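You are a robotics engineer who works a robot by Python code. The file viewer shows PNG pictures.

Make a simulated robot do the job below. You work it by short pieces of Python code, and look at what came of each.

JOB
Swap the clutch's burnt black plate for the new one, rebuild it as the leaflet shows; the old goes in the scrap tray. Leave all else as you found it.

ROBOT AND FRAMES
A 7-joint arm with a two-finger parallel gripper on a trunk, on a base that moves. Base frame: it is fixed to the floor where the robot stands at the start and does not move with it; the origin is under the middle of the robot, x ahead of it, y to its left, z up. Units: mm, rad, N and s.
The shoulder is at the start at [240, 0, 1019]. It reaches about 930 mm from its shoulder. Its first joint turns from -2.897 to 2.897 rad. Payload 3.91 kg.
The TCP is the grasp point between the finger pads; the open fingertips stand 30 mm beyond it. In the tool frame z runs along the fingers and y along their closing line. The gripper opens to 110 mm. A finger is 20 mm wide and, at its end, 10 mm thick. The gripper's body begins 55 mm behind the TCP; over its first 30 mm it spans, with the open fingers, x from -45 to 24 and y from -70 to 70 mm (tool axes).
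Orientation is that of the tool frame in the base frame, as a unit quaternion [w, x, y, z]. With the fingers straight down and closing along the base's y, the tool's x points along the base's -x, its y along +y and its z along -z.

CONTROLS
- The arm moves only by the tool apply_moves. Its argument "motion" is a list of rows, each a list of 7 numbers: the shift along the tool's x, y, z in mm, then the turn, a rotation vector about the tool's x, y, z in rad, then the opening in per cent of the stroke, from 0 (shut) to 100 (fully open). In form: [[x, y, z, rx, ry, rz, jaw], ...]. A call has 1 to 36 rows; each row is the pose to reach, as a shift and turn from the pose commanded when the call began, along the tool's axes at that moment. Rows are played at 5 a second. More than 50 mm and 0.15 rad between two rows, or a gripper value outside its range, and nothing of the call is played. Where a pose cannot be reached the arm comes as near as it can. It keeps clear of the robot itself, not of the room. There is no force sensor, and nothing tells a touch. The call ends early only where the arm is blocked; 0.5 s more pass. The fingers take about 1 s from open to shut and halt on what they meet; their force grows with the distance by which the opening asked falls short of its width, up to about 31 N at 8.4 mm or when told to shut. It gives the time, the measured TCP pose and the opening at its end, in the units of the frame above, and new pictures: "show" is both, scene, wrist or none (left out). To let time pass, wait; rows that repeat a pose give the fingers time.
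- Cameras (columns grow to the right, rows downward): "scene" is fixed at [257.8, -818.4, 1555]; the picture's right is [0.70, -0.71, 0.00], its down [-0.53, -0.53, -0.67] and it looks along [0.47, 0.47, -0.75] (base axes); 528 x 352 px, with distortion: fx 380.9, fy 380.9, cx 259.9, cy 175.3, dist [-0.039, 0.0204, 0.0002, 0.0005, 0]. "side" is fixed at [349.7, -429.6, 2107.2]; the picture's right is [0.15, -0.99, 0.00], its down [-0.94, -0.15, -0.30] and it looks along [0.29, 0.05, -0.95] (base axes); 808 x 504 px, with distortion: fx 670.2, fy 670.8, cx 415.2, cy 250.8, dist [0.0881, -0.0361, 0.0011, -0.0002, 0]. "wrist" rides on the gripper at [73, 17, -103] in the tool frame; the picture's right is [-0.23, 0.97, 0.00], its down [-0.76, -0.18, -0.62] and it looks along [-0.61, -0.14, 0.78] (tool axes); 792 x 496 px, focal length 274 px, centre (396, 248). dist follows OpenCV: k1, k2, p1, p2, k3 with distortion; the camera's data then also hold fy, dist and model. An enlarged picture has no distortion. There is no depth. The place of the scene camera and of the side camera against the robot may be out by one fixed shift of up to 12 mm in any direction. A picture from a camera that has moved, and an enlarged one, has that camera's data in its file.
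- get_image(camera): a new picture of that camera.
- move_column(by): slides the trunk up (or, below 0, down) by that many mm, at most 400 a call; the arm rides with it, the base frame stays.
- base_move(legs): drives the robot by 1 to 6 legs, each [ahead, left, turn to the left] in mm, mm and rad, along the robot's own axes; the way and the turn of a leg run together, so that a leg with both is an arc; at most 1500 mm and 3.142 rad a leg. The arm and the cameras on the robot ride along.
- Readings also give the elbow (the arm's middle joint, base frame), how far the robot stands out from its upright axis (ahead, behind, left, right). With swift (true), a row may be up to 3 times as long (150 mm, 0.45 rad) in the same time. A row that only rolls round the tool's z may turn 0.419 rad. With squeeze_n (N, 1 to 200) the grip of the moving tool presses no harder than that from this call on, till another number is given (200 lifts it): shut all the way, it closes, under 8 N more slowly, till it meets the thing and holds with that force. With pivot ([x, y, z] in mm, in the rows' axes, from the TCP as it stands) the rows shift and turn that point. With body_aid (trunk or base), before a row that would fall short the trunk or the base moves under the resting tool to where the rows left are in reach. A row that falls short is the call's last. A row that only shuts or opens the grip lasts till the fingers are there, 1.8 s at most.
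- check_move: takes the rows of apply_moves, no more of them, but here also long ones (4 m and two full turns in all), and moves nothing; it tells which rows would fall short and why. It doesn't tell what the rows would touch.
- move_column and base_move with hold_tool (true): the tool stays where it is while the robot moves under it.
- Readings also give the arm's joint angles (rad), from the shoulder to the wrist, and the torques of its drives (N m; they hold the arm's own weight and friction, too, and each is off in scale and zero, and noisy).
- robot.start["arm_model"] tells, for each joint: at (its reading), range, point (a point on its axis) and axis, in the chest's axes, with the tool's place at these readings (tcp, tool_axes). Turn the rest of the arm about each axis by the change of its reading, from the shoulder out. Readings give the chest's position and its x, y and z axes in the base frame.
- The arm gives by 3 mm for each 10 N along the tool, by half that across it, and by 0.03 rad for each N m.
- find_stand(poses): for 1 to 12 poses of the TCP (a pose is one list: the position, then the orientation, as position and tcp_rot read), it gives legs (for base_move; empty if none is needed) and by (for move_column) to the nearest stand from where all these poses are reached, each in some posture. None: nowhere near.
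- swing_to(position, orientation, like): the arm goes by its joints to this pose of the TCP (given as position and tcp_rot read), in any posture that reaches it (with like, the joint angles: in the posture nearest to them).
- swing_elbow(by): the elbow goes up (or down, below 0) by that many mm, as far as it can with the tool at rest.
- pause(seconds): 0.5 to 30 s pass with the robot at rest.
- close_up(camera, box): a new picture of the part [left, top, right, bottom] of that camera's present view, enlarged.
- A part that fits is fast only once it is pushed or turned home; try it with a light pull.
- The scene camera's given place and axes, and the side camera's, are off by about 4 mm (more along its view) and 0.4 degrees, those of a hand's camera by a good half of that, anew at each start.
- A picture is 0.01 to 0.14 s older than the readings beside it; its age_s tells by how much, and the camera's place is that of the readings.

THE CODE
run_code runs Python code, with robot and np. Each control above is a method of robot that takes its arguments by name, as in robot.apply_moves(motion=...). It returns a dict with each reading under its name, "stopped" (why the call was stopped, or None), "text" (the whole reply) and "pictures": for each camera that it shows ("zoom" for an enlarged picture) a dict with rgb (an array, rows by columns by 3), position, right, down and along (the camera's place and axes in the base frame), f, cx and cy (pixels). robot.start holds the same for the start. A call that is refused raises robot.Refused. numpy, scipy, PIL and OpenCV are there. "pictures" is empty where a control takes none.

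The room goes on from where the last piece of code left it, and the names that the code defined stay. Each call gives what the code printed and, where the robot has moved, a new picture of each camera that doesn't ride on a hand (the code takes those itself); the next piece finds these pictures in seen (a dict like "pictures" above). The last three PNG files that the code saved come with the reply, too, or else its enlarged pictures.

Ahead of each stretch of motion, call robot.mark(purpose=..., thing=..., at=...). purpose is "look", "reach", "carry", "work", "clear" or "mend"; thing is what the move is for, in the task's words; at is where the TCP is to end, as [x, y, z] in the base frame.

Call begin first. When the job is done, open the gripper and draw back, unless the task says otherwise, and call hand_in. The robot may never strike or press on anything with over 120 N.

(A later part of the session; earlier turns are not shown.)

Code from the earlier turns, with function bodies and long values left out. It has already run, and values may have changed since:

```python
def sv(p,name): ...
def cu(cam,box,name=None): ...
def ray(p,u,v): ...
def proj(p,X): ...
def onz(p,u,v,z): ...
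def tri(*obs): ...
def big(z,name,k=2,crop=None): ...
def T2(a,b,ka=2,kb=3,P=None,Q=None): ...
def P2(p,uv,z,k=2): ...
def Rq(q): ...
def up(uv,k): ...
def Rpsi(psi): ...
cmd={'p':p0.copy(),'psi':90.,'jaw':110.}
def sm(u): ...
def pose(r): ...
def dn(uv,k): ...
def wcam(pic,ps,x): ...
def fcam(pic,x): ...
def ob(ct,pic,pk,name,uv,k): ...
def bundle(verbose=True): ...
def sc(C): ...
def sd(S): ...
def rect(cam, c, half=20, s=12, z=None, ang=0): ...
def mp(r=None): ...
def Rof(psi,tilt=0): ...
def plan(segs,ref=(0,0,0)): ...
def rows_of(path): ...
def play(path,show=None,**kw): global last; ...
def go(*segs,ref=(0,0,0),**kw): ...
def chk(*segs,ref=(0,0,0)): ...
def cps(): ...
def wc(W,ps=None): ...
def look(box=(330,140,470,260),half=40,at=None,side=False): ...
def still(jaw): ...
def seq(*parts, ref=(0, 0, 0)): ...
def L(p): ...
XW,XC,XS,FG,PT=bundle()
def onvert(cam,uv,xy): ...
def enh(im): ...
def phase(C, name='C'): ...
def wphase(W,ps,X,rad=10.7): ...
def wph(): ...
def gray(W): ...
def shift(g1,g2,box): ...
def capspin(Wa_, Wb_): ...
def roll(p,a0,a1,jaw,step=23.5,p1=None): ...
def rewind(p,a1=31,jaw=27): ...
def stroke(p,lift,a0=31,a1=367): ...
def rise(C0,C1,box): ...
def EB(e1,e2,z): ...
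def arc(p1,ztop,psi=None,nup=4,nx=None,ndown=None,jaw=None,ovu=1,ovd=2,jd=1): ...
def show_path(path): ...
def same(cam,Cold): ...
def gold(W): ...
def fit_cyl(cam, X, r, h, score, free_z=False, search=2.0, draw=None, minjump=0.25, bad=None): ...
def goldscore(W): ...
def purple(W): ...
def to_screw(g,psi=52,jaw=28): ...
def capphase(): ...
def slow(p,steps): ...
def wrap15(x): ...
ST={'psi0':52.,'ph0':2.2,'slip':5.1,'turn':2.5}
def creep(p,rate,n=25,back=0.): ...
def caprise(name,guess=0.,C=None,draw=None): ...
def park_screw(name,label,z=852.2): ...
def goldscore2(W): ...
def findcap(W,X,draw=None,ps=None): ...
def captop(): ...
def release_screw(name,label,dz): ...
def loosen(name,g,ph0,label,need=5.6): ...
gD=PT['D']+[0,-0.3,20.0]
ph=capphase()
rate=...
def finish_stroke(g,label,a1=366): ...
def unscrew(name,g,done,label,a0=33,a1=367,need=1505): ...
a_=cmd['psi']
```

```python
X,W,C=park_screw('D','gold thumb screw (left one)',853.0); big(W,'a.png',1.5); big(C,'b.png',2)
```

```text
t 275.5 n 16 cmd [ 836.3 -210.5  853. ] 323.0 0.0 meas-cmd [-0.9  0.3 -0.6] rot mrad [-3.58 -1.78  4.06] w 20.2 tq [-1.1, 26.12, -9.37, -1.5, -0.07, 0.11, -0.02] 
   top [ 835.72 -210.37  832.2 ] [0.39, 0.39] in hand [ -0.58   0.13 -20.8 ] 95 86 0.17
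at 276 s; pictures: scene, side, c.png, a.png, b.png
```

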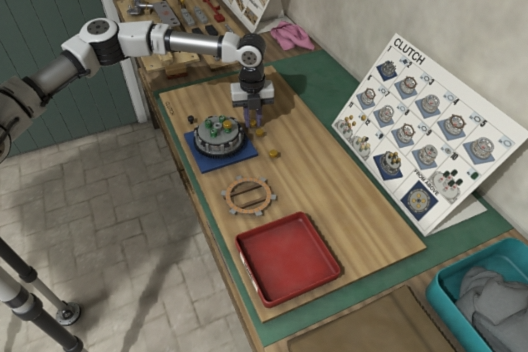

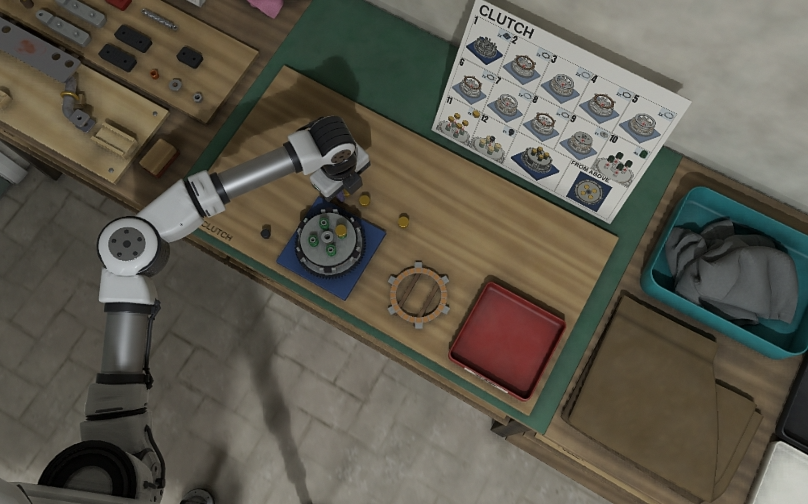

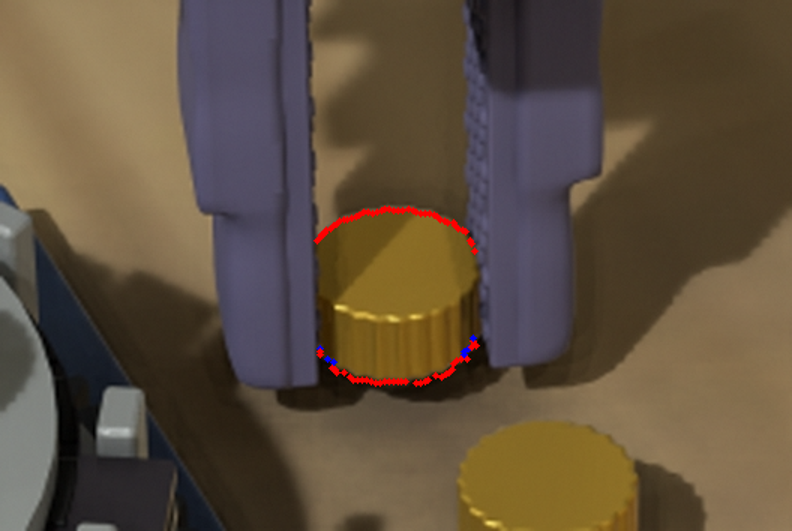

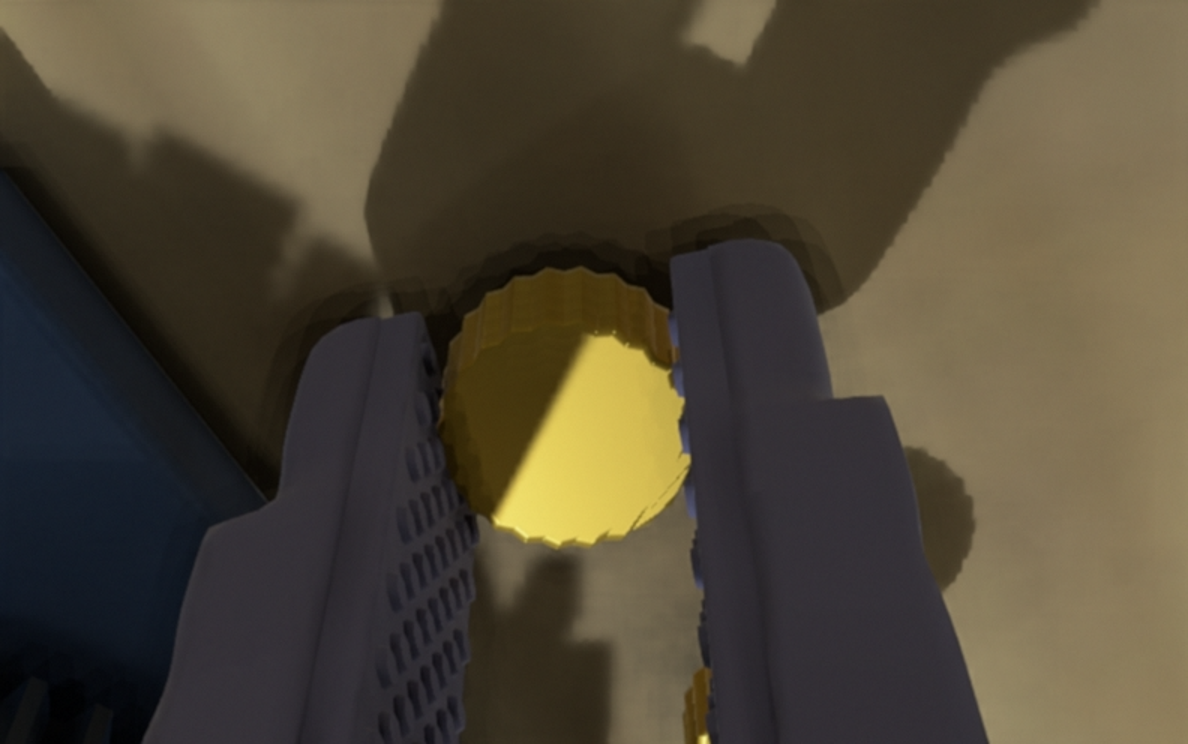

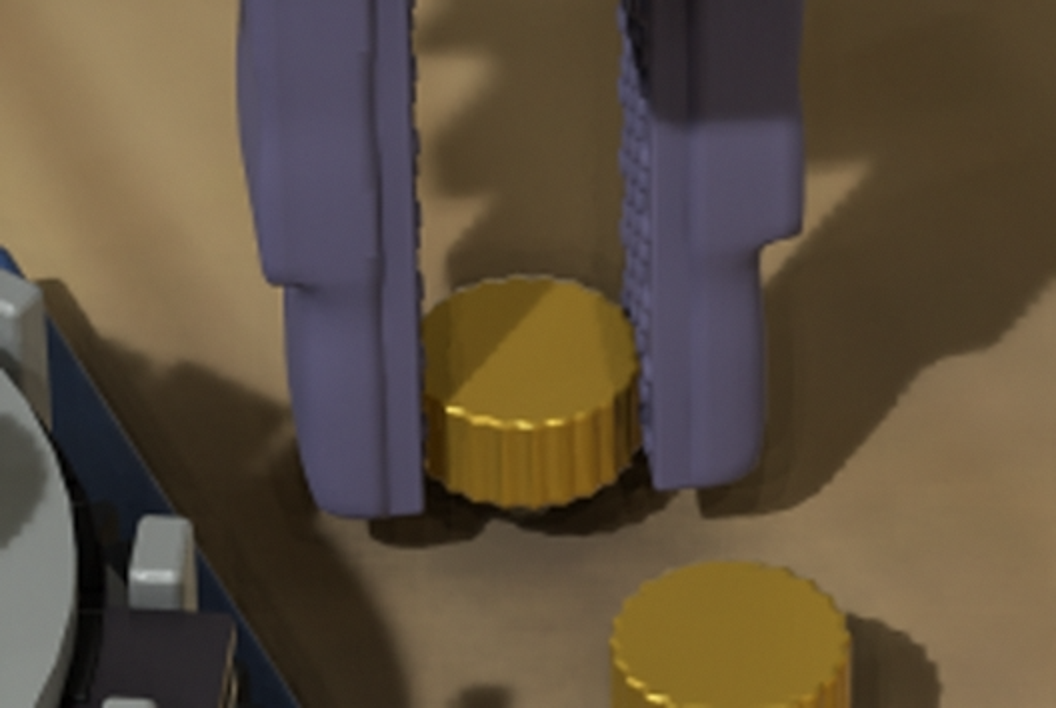

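```python
W,C=release_screw('D','gold thumb screw (left one)',-0.6)
gB=PT['B']+[0,0,20.0]
robot.mark(purpose='reach',thing='gold thumb screw (right one)',at=L(gB))
r=play(to_screw(gB,psi=52),swift=True)
Wc,Cc=look(half=45)
X,info=findcap(Wc,PT['B'],draw='c.png'); print(X,X-PT['B'],info)
```

```text
t 276.4 n 2 cmd [ 836.3 -210.5  852.4] 323.0 0.0 meas-cmd [-1.6 -0.9 -0.2] rot mrad [-3.58 -1.78  4.06] w 27.3 tq [-0.66, 26.24, -9.3, -2.03, -0.06, 0.2, 0.04] 
   top [ 836.14 -211.22  830.93] [0.14, 0.14] in hand [ -0.16  -0.72 -21.47] 104 103 0.19
t 280.6 n 19 cmd [ 727.82 -228.27  938.12] 52.0 0.0 meas-cmd [-1.22  1.07  0.48] rot mrad [ 2.54  1.24 -4.93] w 27.3 tq [-0.26, 21.79, -10.53, -1.51, -0.04, 0.14, 0.02] 
[ 729.37 -228.07  904.12] [1.54 0.19 0.  ] {'n': 93, 'near': -0.2, 'far': -0.14, 'rms': 0.16, 'phase': 3.0}
at 281 s; pictures: scene, side, a.png, b.png, c.png
```

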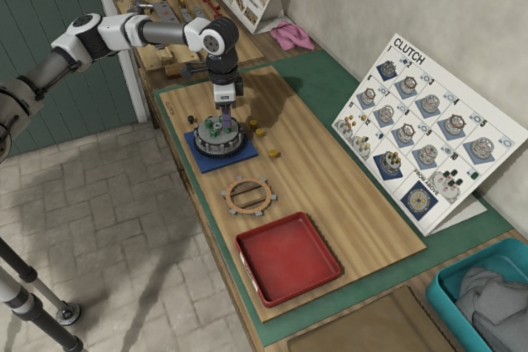

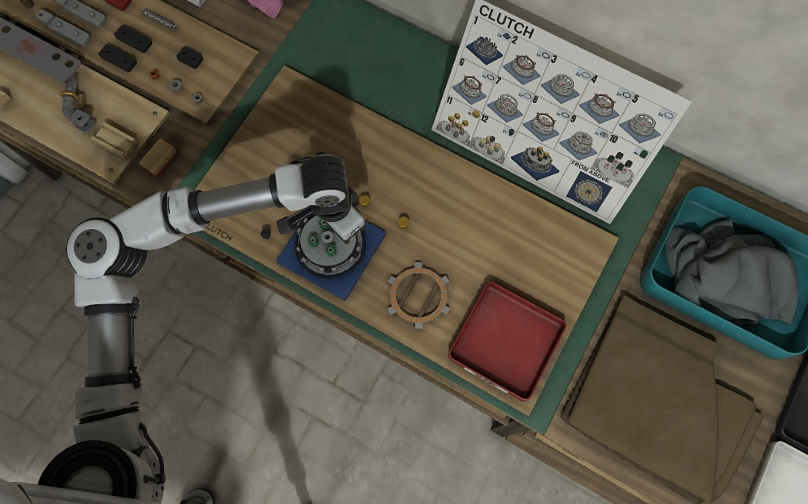

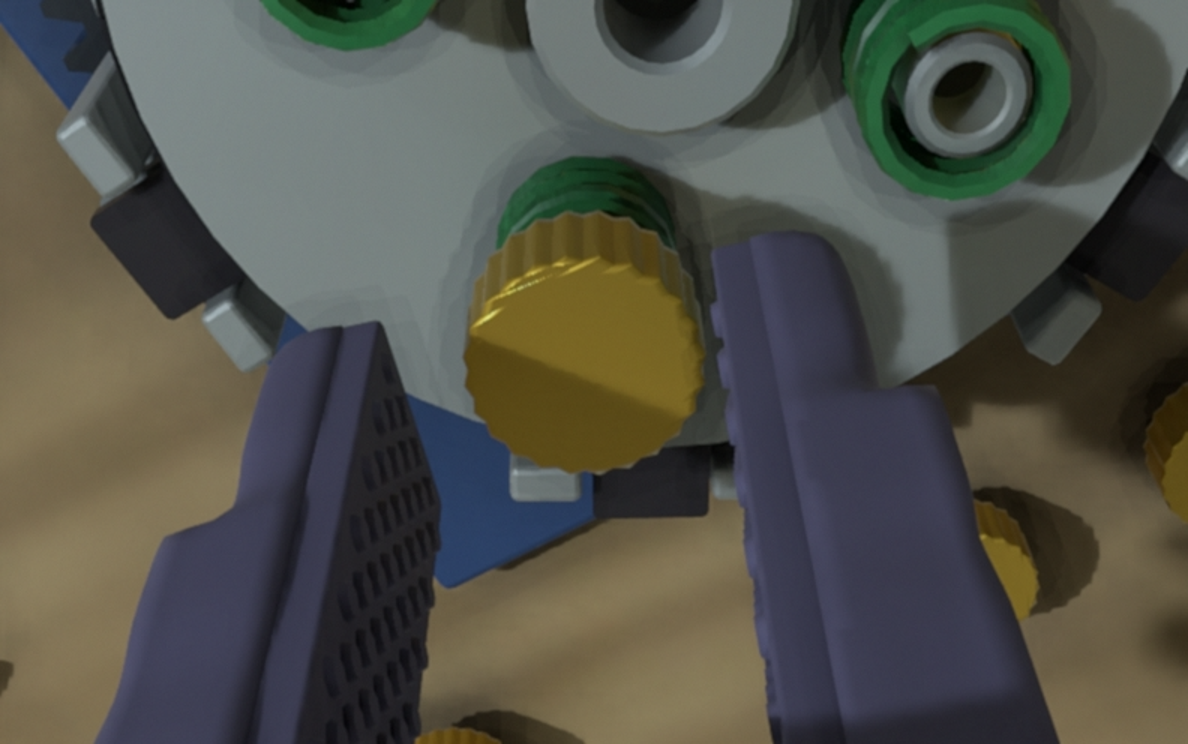

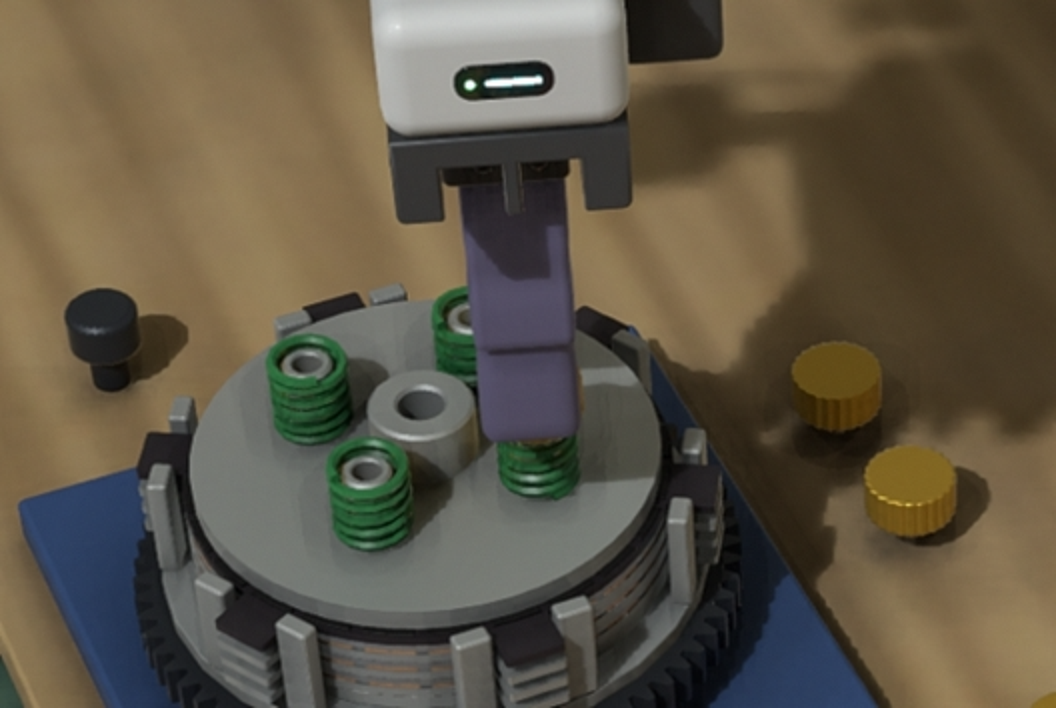

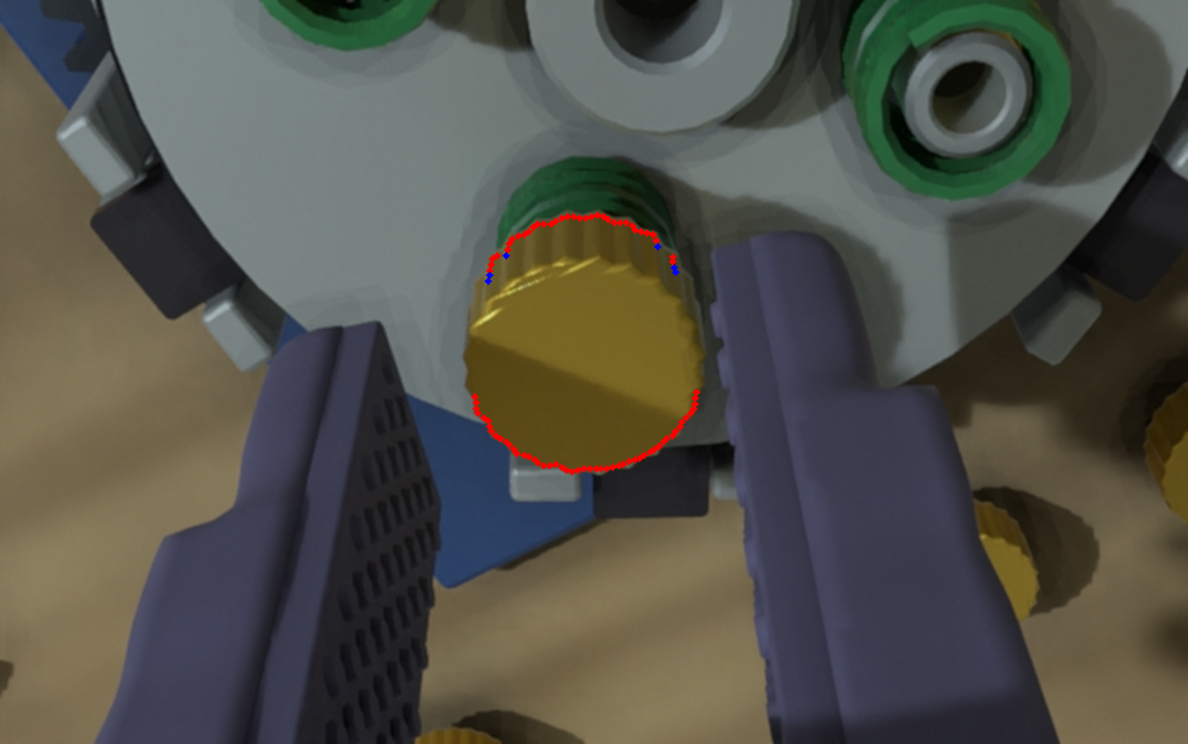

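```python
lab='gold thumb screw (right one)'
gB=PT['B']+[0.9,0.1,20.0]
robot.mark(purpose='reach',thing=lab,at=L(gB))
r=play(seq([dict(p=gB,n=3)],0)); ph=capphase(); print(ph)
ST.update(psi0=52.,ph0=ph[0],slip=0.,turn=0.)
robot.mark(purpose='work',thing=lab,at=L(gB))
r=slow(gB,[1.2,1.2]); ST['slip']=1.5
rate=0.7
for k in range(3):
    got,ds=creep(gB,rate,n=30)
    if ds<0.8 and rate>=2: break
    rate=max(rate*1.8,1.2) if ds<0.9 else max(got+0.3,0.55)
```

```text
t 282.2 n 4 cmd [ 728.72 -228.17  924.12] 52.0 0.0 meas-cmd [-1.62 -0.33  0.88] rot mrad [ 0.    0.   -3.05] w 20.1 tq [-0.61, 22.28, -10.37, -0.98, -0.16, 0.19, -0.03] 
(2.8, array([  0.16,  -0.18, -20.3 ]), 89)
t 282.9 n 2 cmd [ 728.72 -228.17  924.12] 54.4 0 meas-cmd [-1.62 -0.33  0.88] rot mrad [ -1.91   0.61 -11.41] w 20.0 tq [-0.82, 22.69, -10.04, -1.15, -0.23, 0.1, -0.25] 
t 288.9 n 30 cmd [ 728.72 -228.17  924.12] 58.6 0 meas-cmd [-1.62 -0.33  0.88] rot mrad [  0.54   1.93 -11.31] w 20.0 tq [-0.42, 22.33, -10.65, -1.69, 0.34, -0.47, -0.36] 
   turn 1.4 slip 5.2 rate asked 0.70 got 0.23
t 295.2 n 30 cmd [ 728.72 -228.17  924.12] 61.9 0 meas-cmd [-1.52 -0.43  0.88] rot mrad [ 2.43  1.45 -8.74] w 20.1 tq [-0.52, 22.72, -10.16, -1.61, -0.2, 0.08, -0.44] 
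   turn 2.9 slip 7.0 rate asked 0.55 got 0.25
t 301.2 n 30 cmd [ 728.72 -228.17  924.12] 65.2 0 meas-cmd [-1.32 -0.33  0.88] rot mrad [ -1.09   4.34 -11.01] w 20.1 tq [-1.02, 22.87, -10.08, -1.16, -0.05, 0.12, -0.4] 
   turn 5.1 slip 8.1 rate asked 0.55 got 0.37
at 301 s; pictures: scene, side, 306_zoom.png, 308_zoom.png, 310_zoom.png
```

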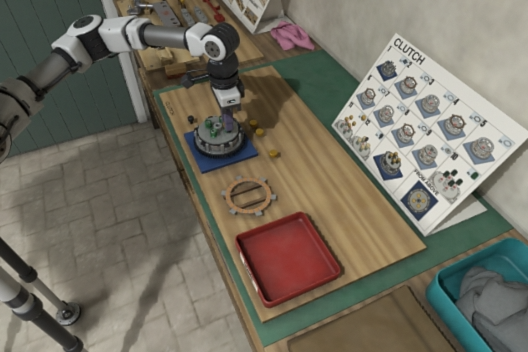

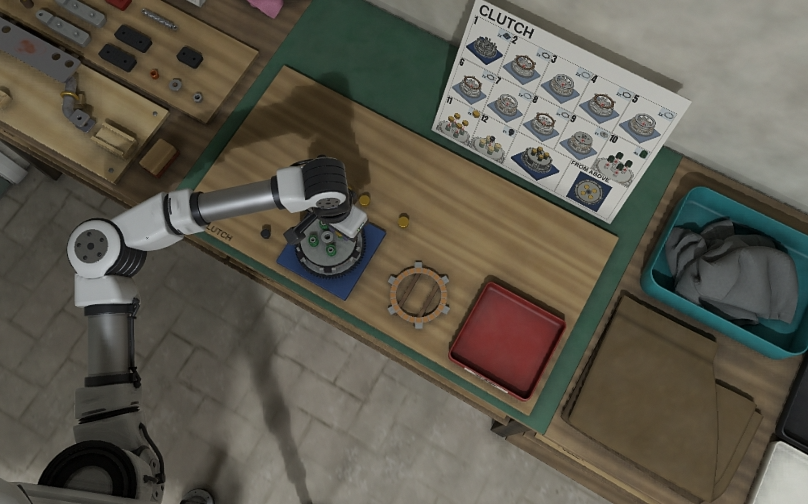

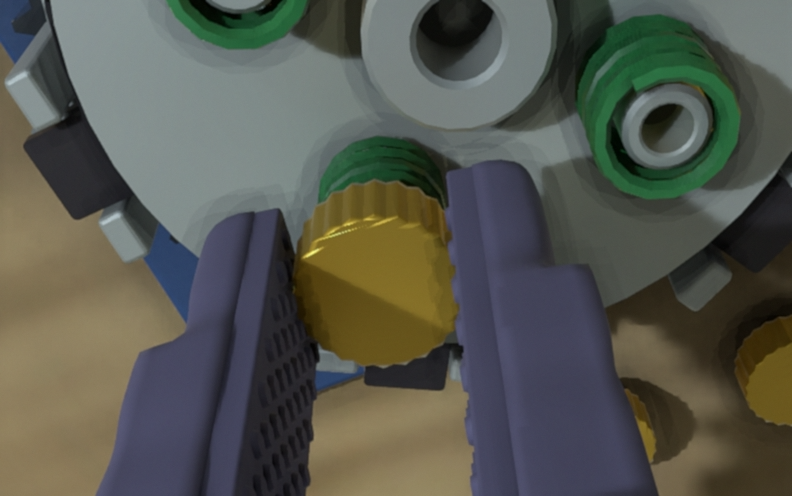

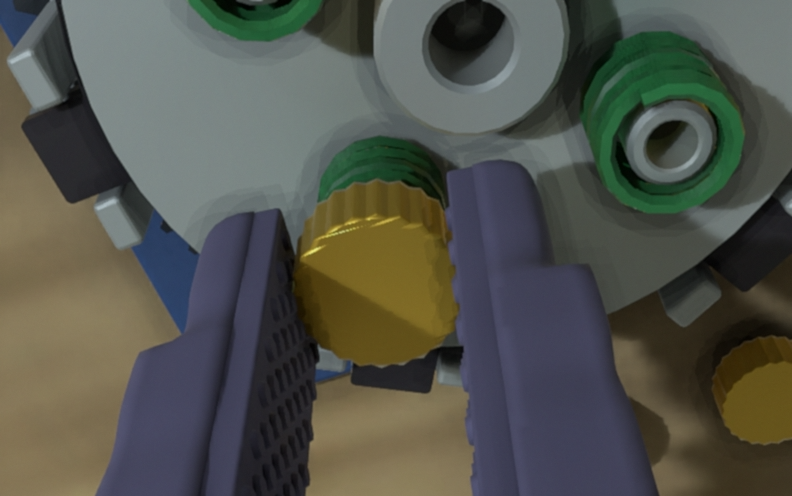

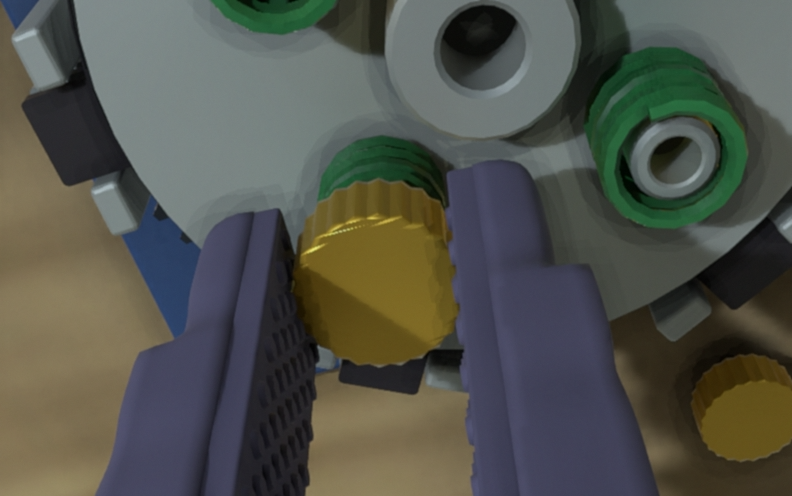

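```python
robot.mark(purpose='work',thing=lab,at=L(gB))
rate=0.7
for k in range(6):
    got,ds=creep(gB,rate,n=25)
    if ds<0.8 and rate>=2: break
    if ST['slip']>13: break
    rate=max(rate*1.8,1.2) if ds<0.7 else max(got+0.2,0.55)
```

```text
t 306.3 n 25 cmd [ 728.72 -228.17  924.12] 68.7 0 meas-cmd [-1.52 -0.23  0.88] rot mrad [ -1.97   0.37 -10.49] w 20.1 tq [-1.01, 22.51, -10.22, -1.44, -0.13, 0.18, -0.37] 
   turn 7.2 slip 9.5 rate asked 0.70 got 0.42
t 311.4 n 25 cmd [ 728.72 -228.17  924.12] 71.8 0 meas-cmd [-1.52 -0.23  0.88] rot mrad [ -4.26  -1.34 -11.66] w 20.2 tq [-0.76, 22.14, -10.25, -1.29, -0.17, 0.16, -0.33] 
   turn 8.7 slip 11.1 rate asked 0.62 got 0.30
t 316.7 n 25 cmd [ 728.72 -228.17  924.12] 74.5 0 meas-cmd [-1.42 -0.33  0.88] rot mrad [ -2.25  -1.71 -15.27] w 20.2 tq [-0.99, 22.4, -10.22, -1.29, -0.15, 0.2, -0.35] 
   turn 10.3 slip 12.2 rate asked 0.55 got 0.32
t 321.8 n 25 cmd [ 728.72 -228.17  924.12] 77.3 0 meas-cmd [-1.52 -0.23  0.88] rot mrad [-2.21 -1.77 -6.95] w 20.4 tq [-1.21, 22.38, -10.01, -1.14, -0.18, 0.15, -0.36] 
   turn 12.0 slip 13.3 rate asked 0.55 got 0.34
at 322 s; pictures: scene, side, 315_zoom.png, 317_zoom.png, 319_zoom.png
```

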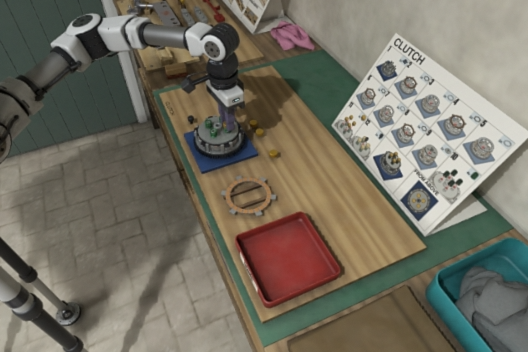

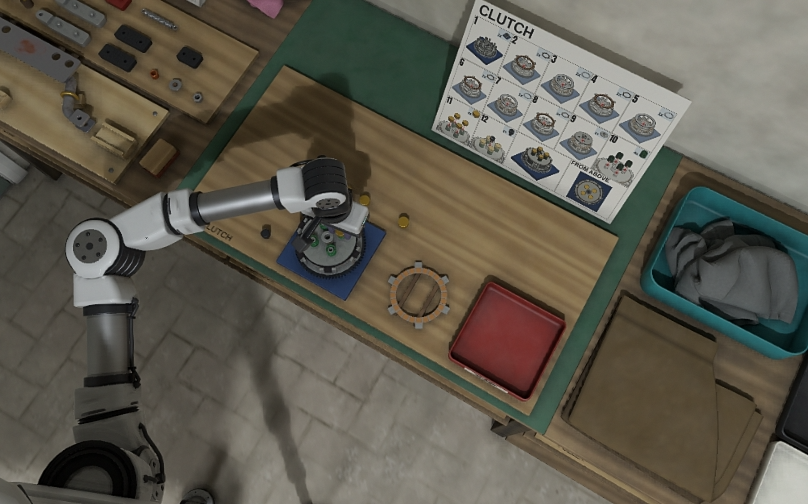

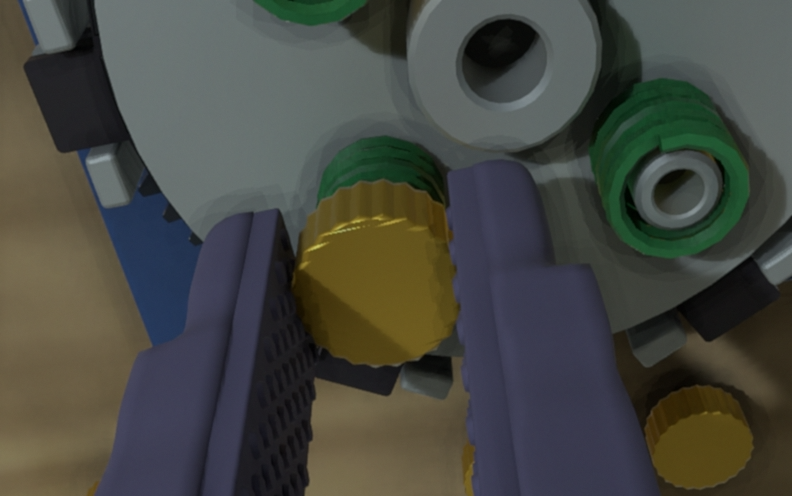

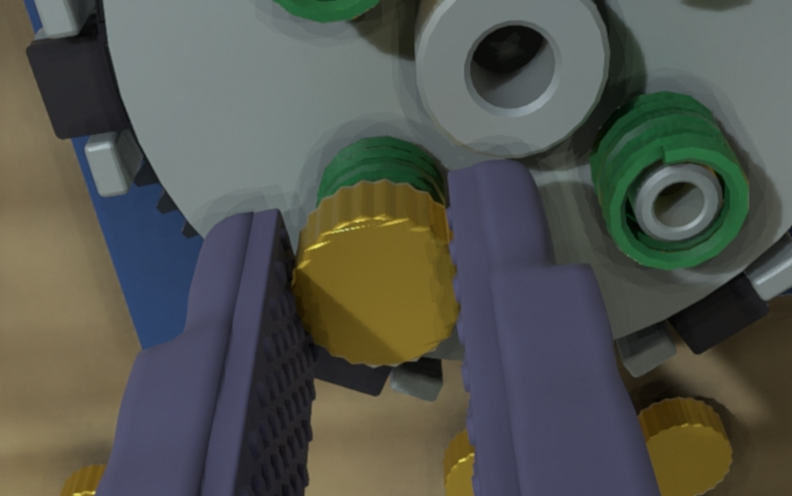

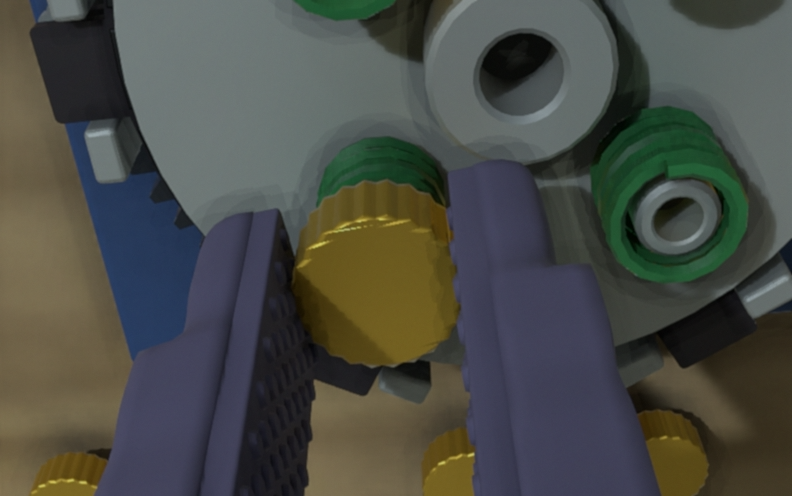

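```python
robot.mark(purpose='work',thing=lab,at=L(gB))
r=slow(gB,[3,6,6,4,2]); ST['slip']+=20.7-30; ST['psi0']+=30
rate=1.3
for k in range(6):
    got,ds=creep(gB,rate,n=25 if k==0 else 20)
    if ds<0.8 and rate>=2: break
    if ST['slip']>13: break
    rate=max(rate*1.8,1.2) if ds<0.9 else max(got+0.4,0.55)
```

```text
t 323.2 n 5 cmd [ 728.72 -228.17  924.12] 98.3 0 meas-cmd [-1.52 -0.23  0.78] rot mrad [ 2.14 -1.85 -6.81] w 19.9 tq [-1.04, 22.6, -9.97, -1.57, -0.18, 0.07, -0.34] 
t 328.2 n 25 cmd [ 728.72 -228.17  924.12] 104.8 0 meas-cmd [-1.42 -0.23  0.88] rot mrad [ -0.26   1.98 -11.58] w 20.0 tq [-1.09, 22.23, -10.34, -1.55, -0.17, -0.08, -0.3] 
   turn 16.8 slip 6.0 rate asked 1.30 got 0.96
t 332.3 n 20 cmd [ 728.72 -228.17  924.12] 110.2 0 meas-cmd [-1.52 -0.23  0.88] rot mrad [ -0.35   1.97 -11.44] w 20.0 tq [-1.12, 22.43, -9.97, -1.66, -0.15, 0.29, -0.25] 
   turn 22.0 slip 6.2 rate asked 1.36 got 1.30
t 336.5 n 20 cmd [ 728.72 -228.17  924.12] 120.0 0 meas-cmd [-1.42 -0.23  0.88] rot mrad [  3.35   2.97 -10.43] w 20.0 tq [-0.06, 23.0, -10.31, -2.86, 0.15, -0.26, -0.3] 
   turn 31.7 slip 6.3 rate asked 2.45 got 2.43
at 337 s; pictures: scene, side, 323_zoom.png, 325_zoom.png, 327_zoom.png
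```

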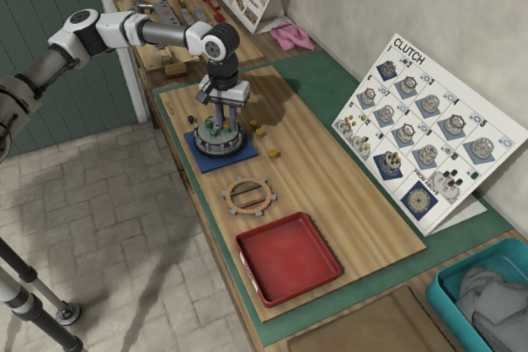

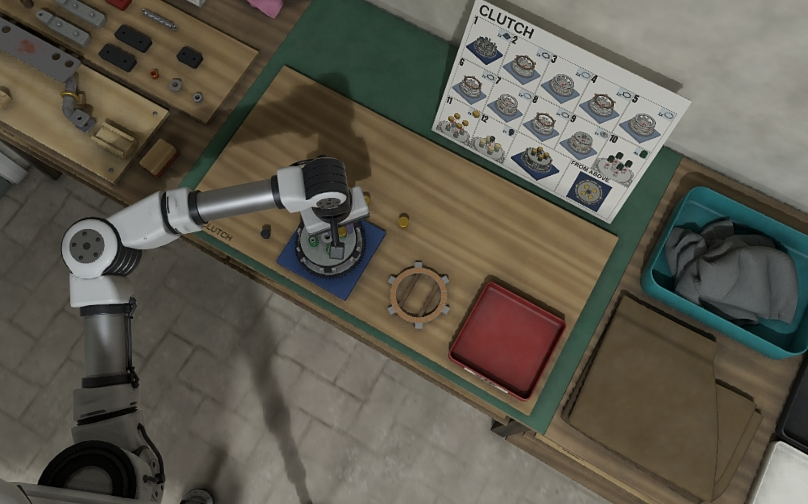

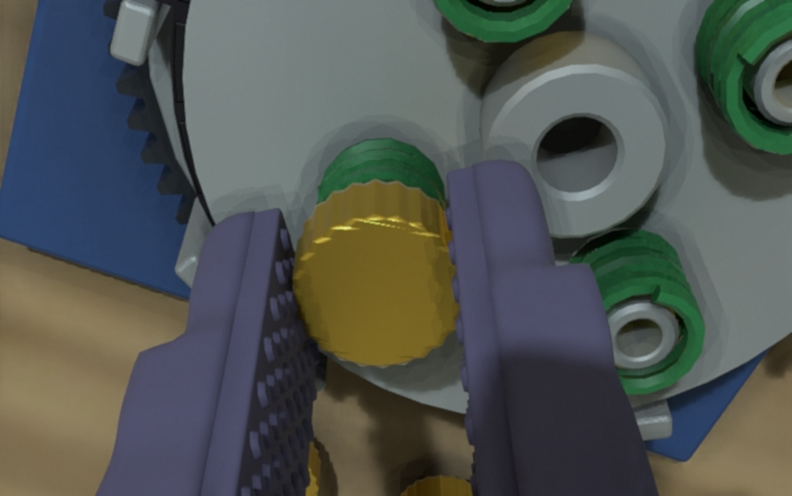

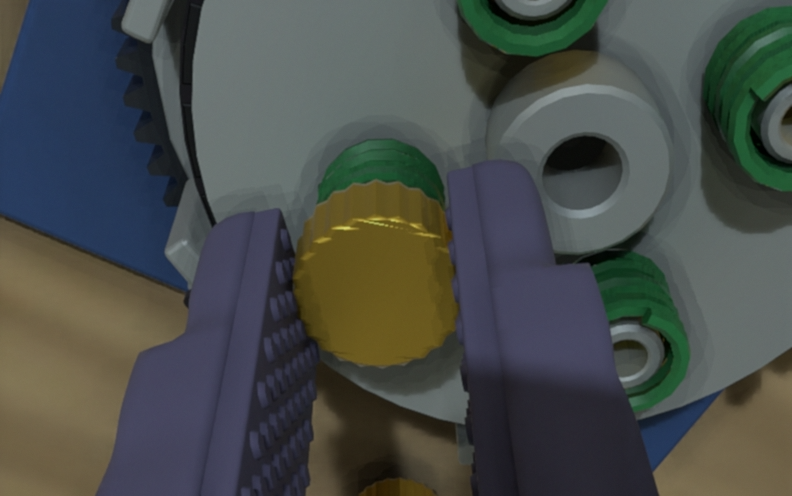

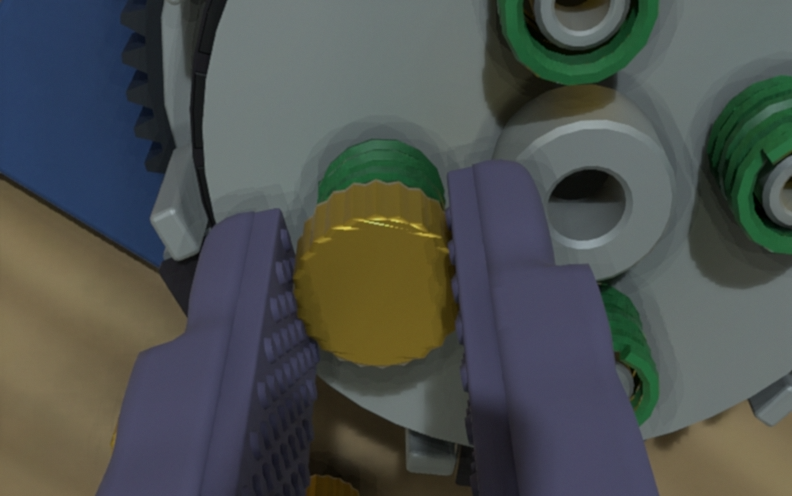

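```python
def unscrew(name,g,done,label,a0=33,a1=366,need=1505):
    while done<need-1:
        q=g+[0,0,done/360]; b0=max(a0,a1-max(need-done,100))
        robot.mark(purpose='work',thing=label,at=L(q+[0,0,2.7]))
        play(rewind(q,b0)+stroke(q,2.7,b0,a1)); done+=a1-b0
        print('   turned',done,caprise(name,0.3+done/360+(2.2 if done>1470 else 0)))
gB=PT['B']+[0.6,0.1,20.0]
a_=cmd['psi']; finish_stroke(gB,lab); print(caprise('B',1.1))
unscrew('B',gB,31+366-a_,lab)
Wc,Cc=look(half=18)
```

```text
t 340.5 n 18 cmd [ 728.42 -228.17  925.12] 366.0 0 meas-cmd [-0.42  1.07  0.48] rot mrad [ 1.49 -1.34 -1.49] w 20.0 tq [-0.39, 21.4, -9.31, -3.48, -0.31, 0.18, 0.02] 
(0.67, 55, 0.15)
t 348.8 n 34 cmd [ 728.42 -228.17  927.59] 366.0 0 meas-cmd [ 0.08 -0.23 -1.59] rot mrad [-0.15  2.83 -2.83] w 19.9 tq [-1.32, 24.59, -11.96, -4.44, 0.08, -0.08, -0.07] 
   turned 609.9680000000001 (1.61, 51, 0.14)
t 357.1 n 34 cmd [ 728.42 -228.17  928.52] 366.0 0 meas-cmd [-0.02 -0.53 -2.22] rot mrad [1.34 1.49 4.16] w 19.9 tq [0.98, 24.3, -12.67, -3.32, -0.45, -0.44, -0.05] 
   turned 942.9680000000001 (2.39, 54, 0.14)
t 365.5 n 34 cmd [ 728.42 -228.17  929.44] 366.0 0 meas-cmd [-0.92  0.87 -1.64] rot mrad [-0.15  2.82  2.83] w 20.0 tq [-0.56, 24.34, -11.89, -4.81, 0.12, -0.05, 0.03] 
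   turned 1275.968 (3.21, 55, 0.14)
t 372.7 n 26 cmd [ 728.42 -228.17  930.37] 366.0 0 meas-cmd [-1.42 -0.03  0.03] rot mrad [-2.68 -2.97  5.65] w 20.1 tq [-0.32, 21.9, -9.41, -3.38, 0.01, 0.22, 0.04] 
   turned 1505.0 (6.32, 46, 0.17)
at 373 s; pictures: scene, side, a.png, b.png
```

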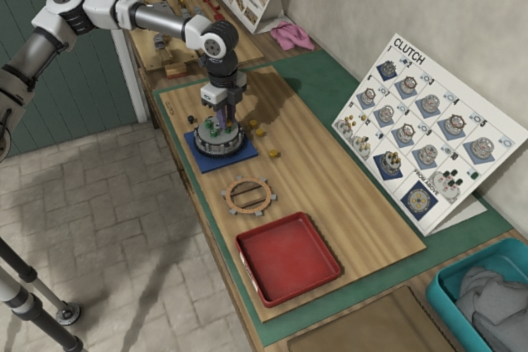

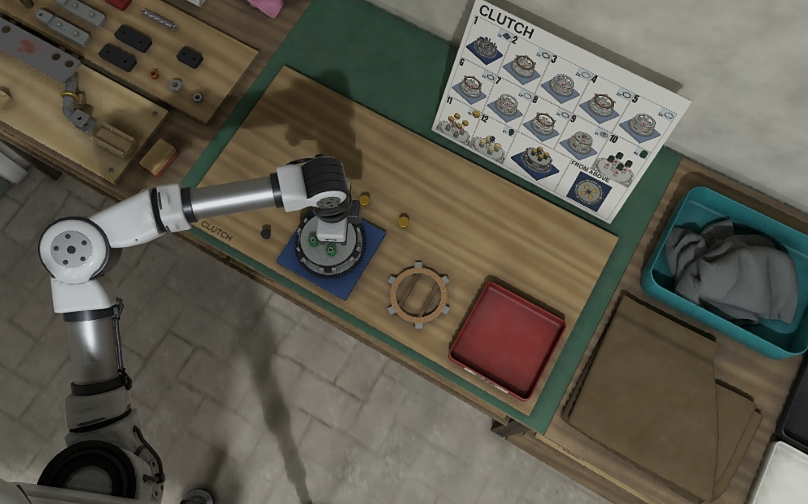

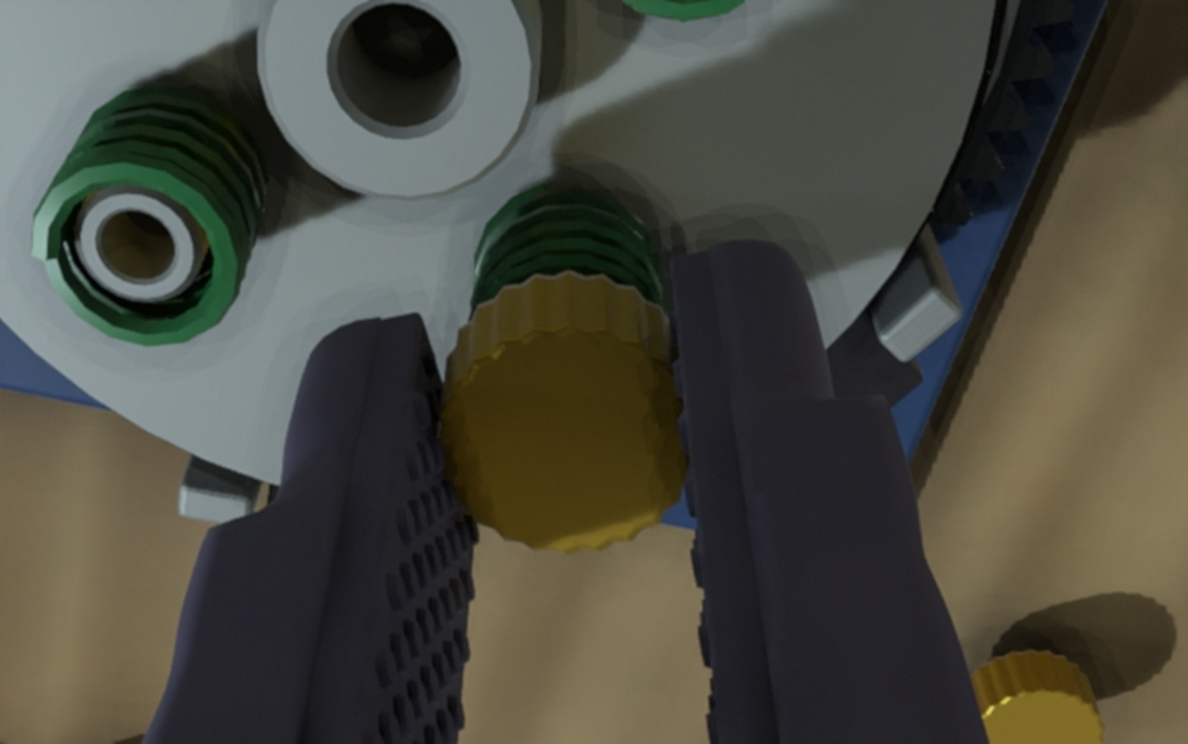

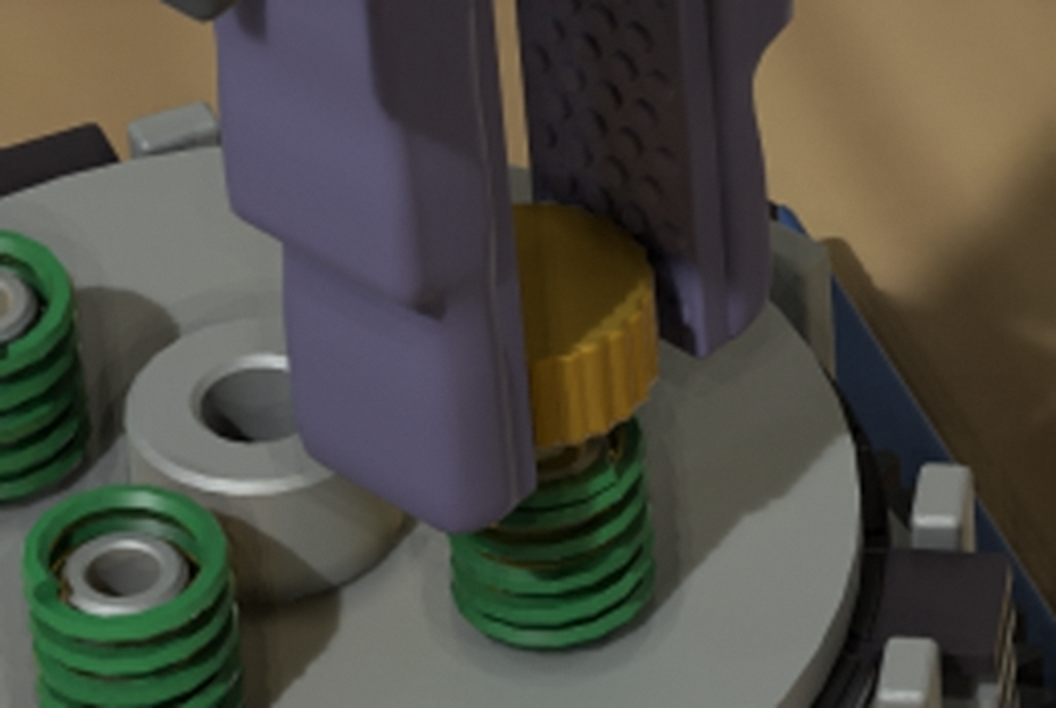

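```python
X,W,C=park_screw('B',lab,851.9); big(W,'a.png',1.5); big(C,'b.png',2)
Sx=cu('side',[303,222,355,262]); Cx=cu('scene',[197,115,241,145]); big(Sx,'a.png',1.8); big(Cx,'c.png',2.6)
```

```text
t 376.3 n 16 cmd [ 804.47 -294.68  851.9 ] 323.0 0.0 meas-cmd [-1.07  1.38 -0.6 ] rot mrad [-2.68  0.9   1.38] w 20.1 tq [-0.94, 26.39, -9.3, -2.4, -0.09, 0.25, 0.06] 
   top [ 804.04 -294.76  831.89] [0.06, 0.06] in hand [ -0.43  -0.08 -20.01] 100 82 0.21
at 376 s; pictures: scene, side, b.png, a.png, c.png
```

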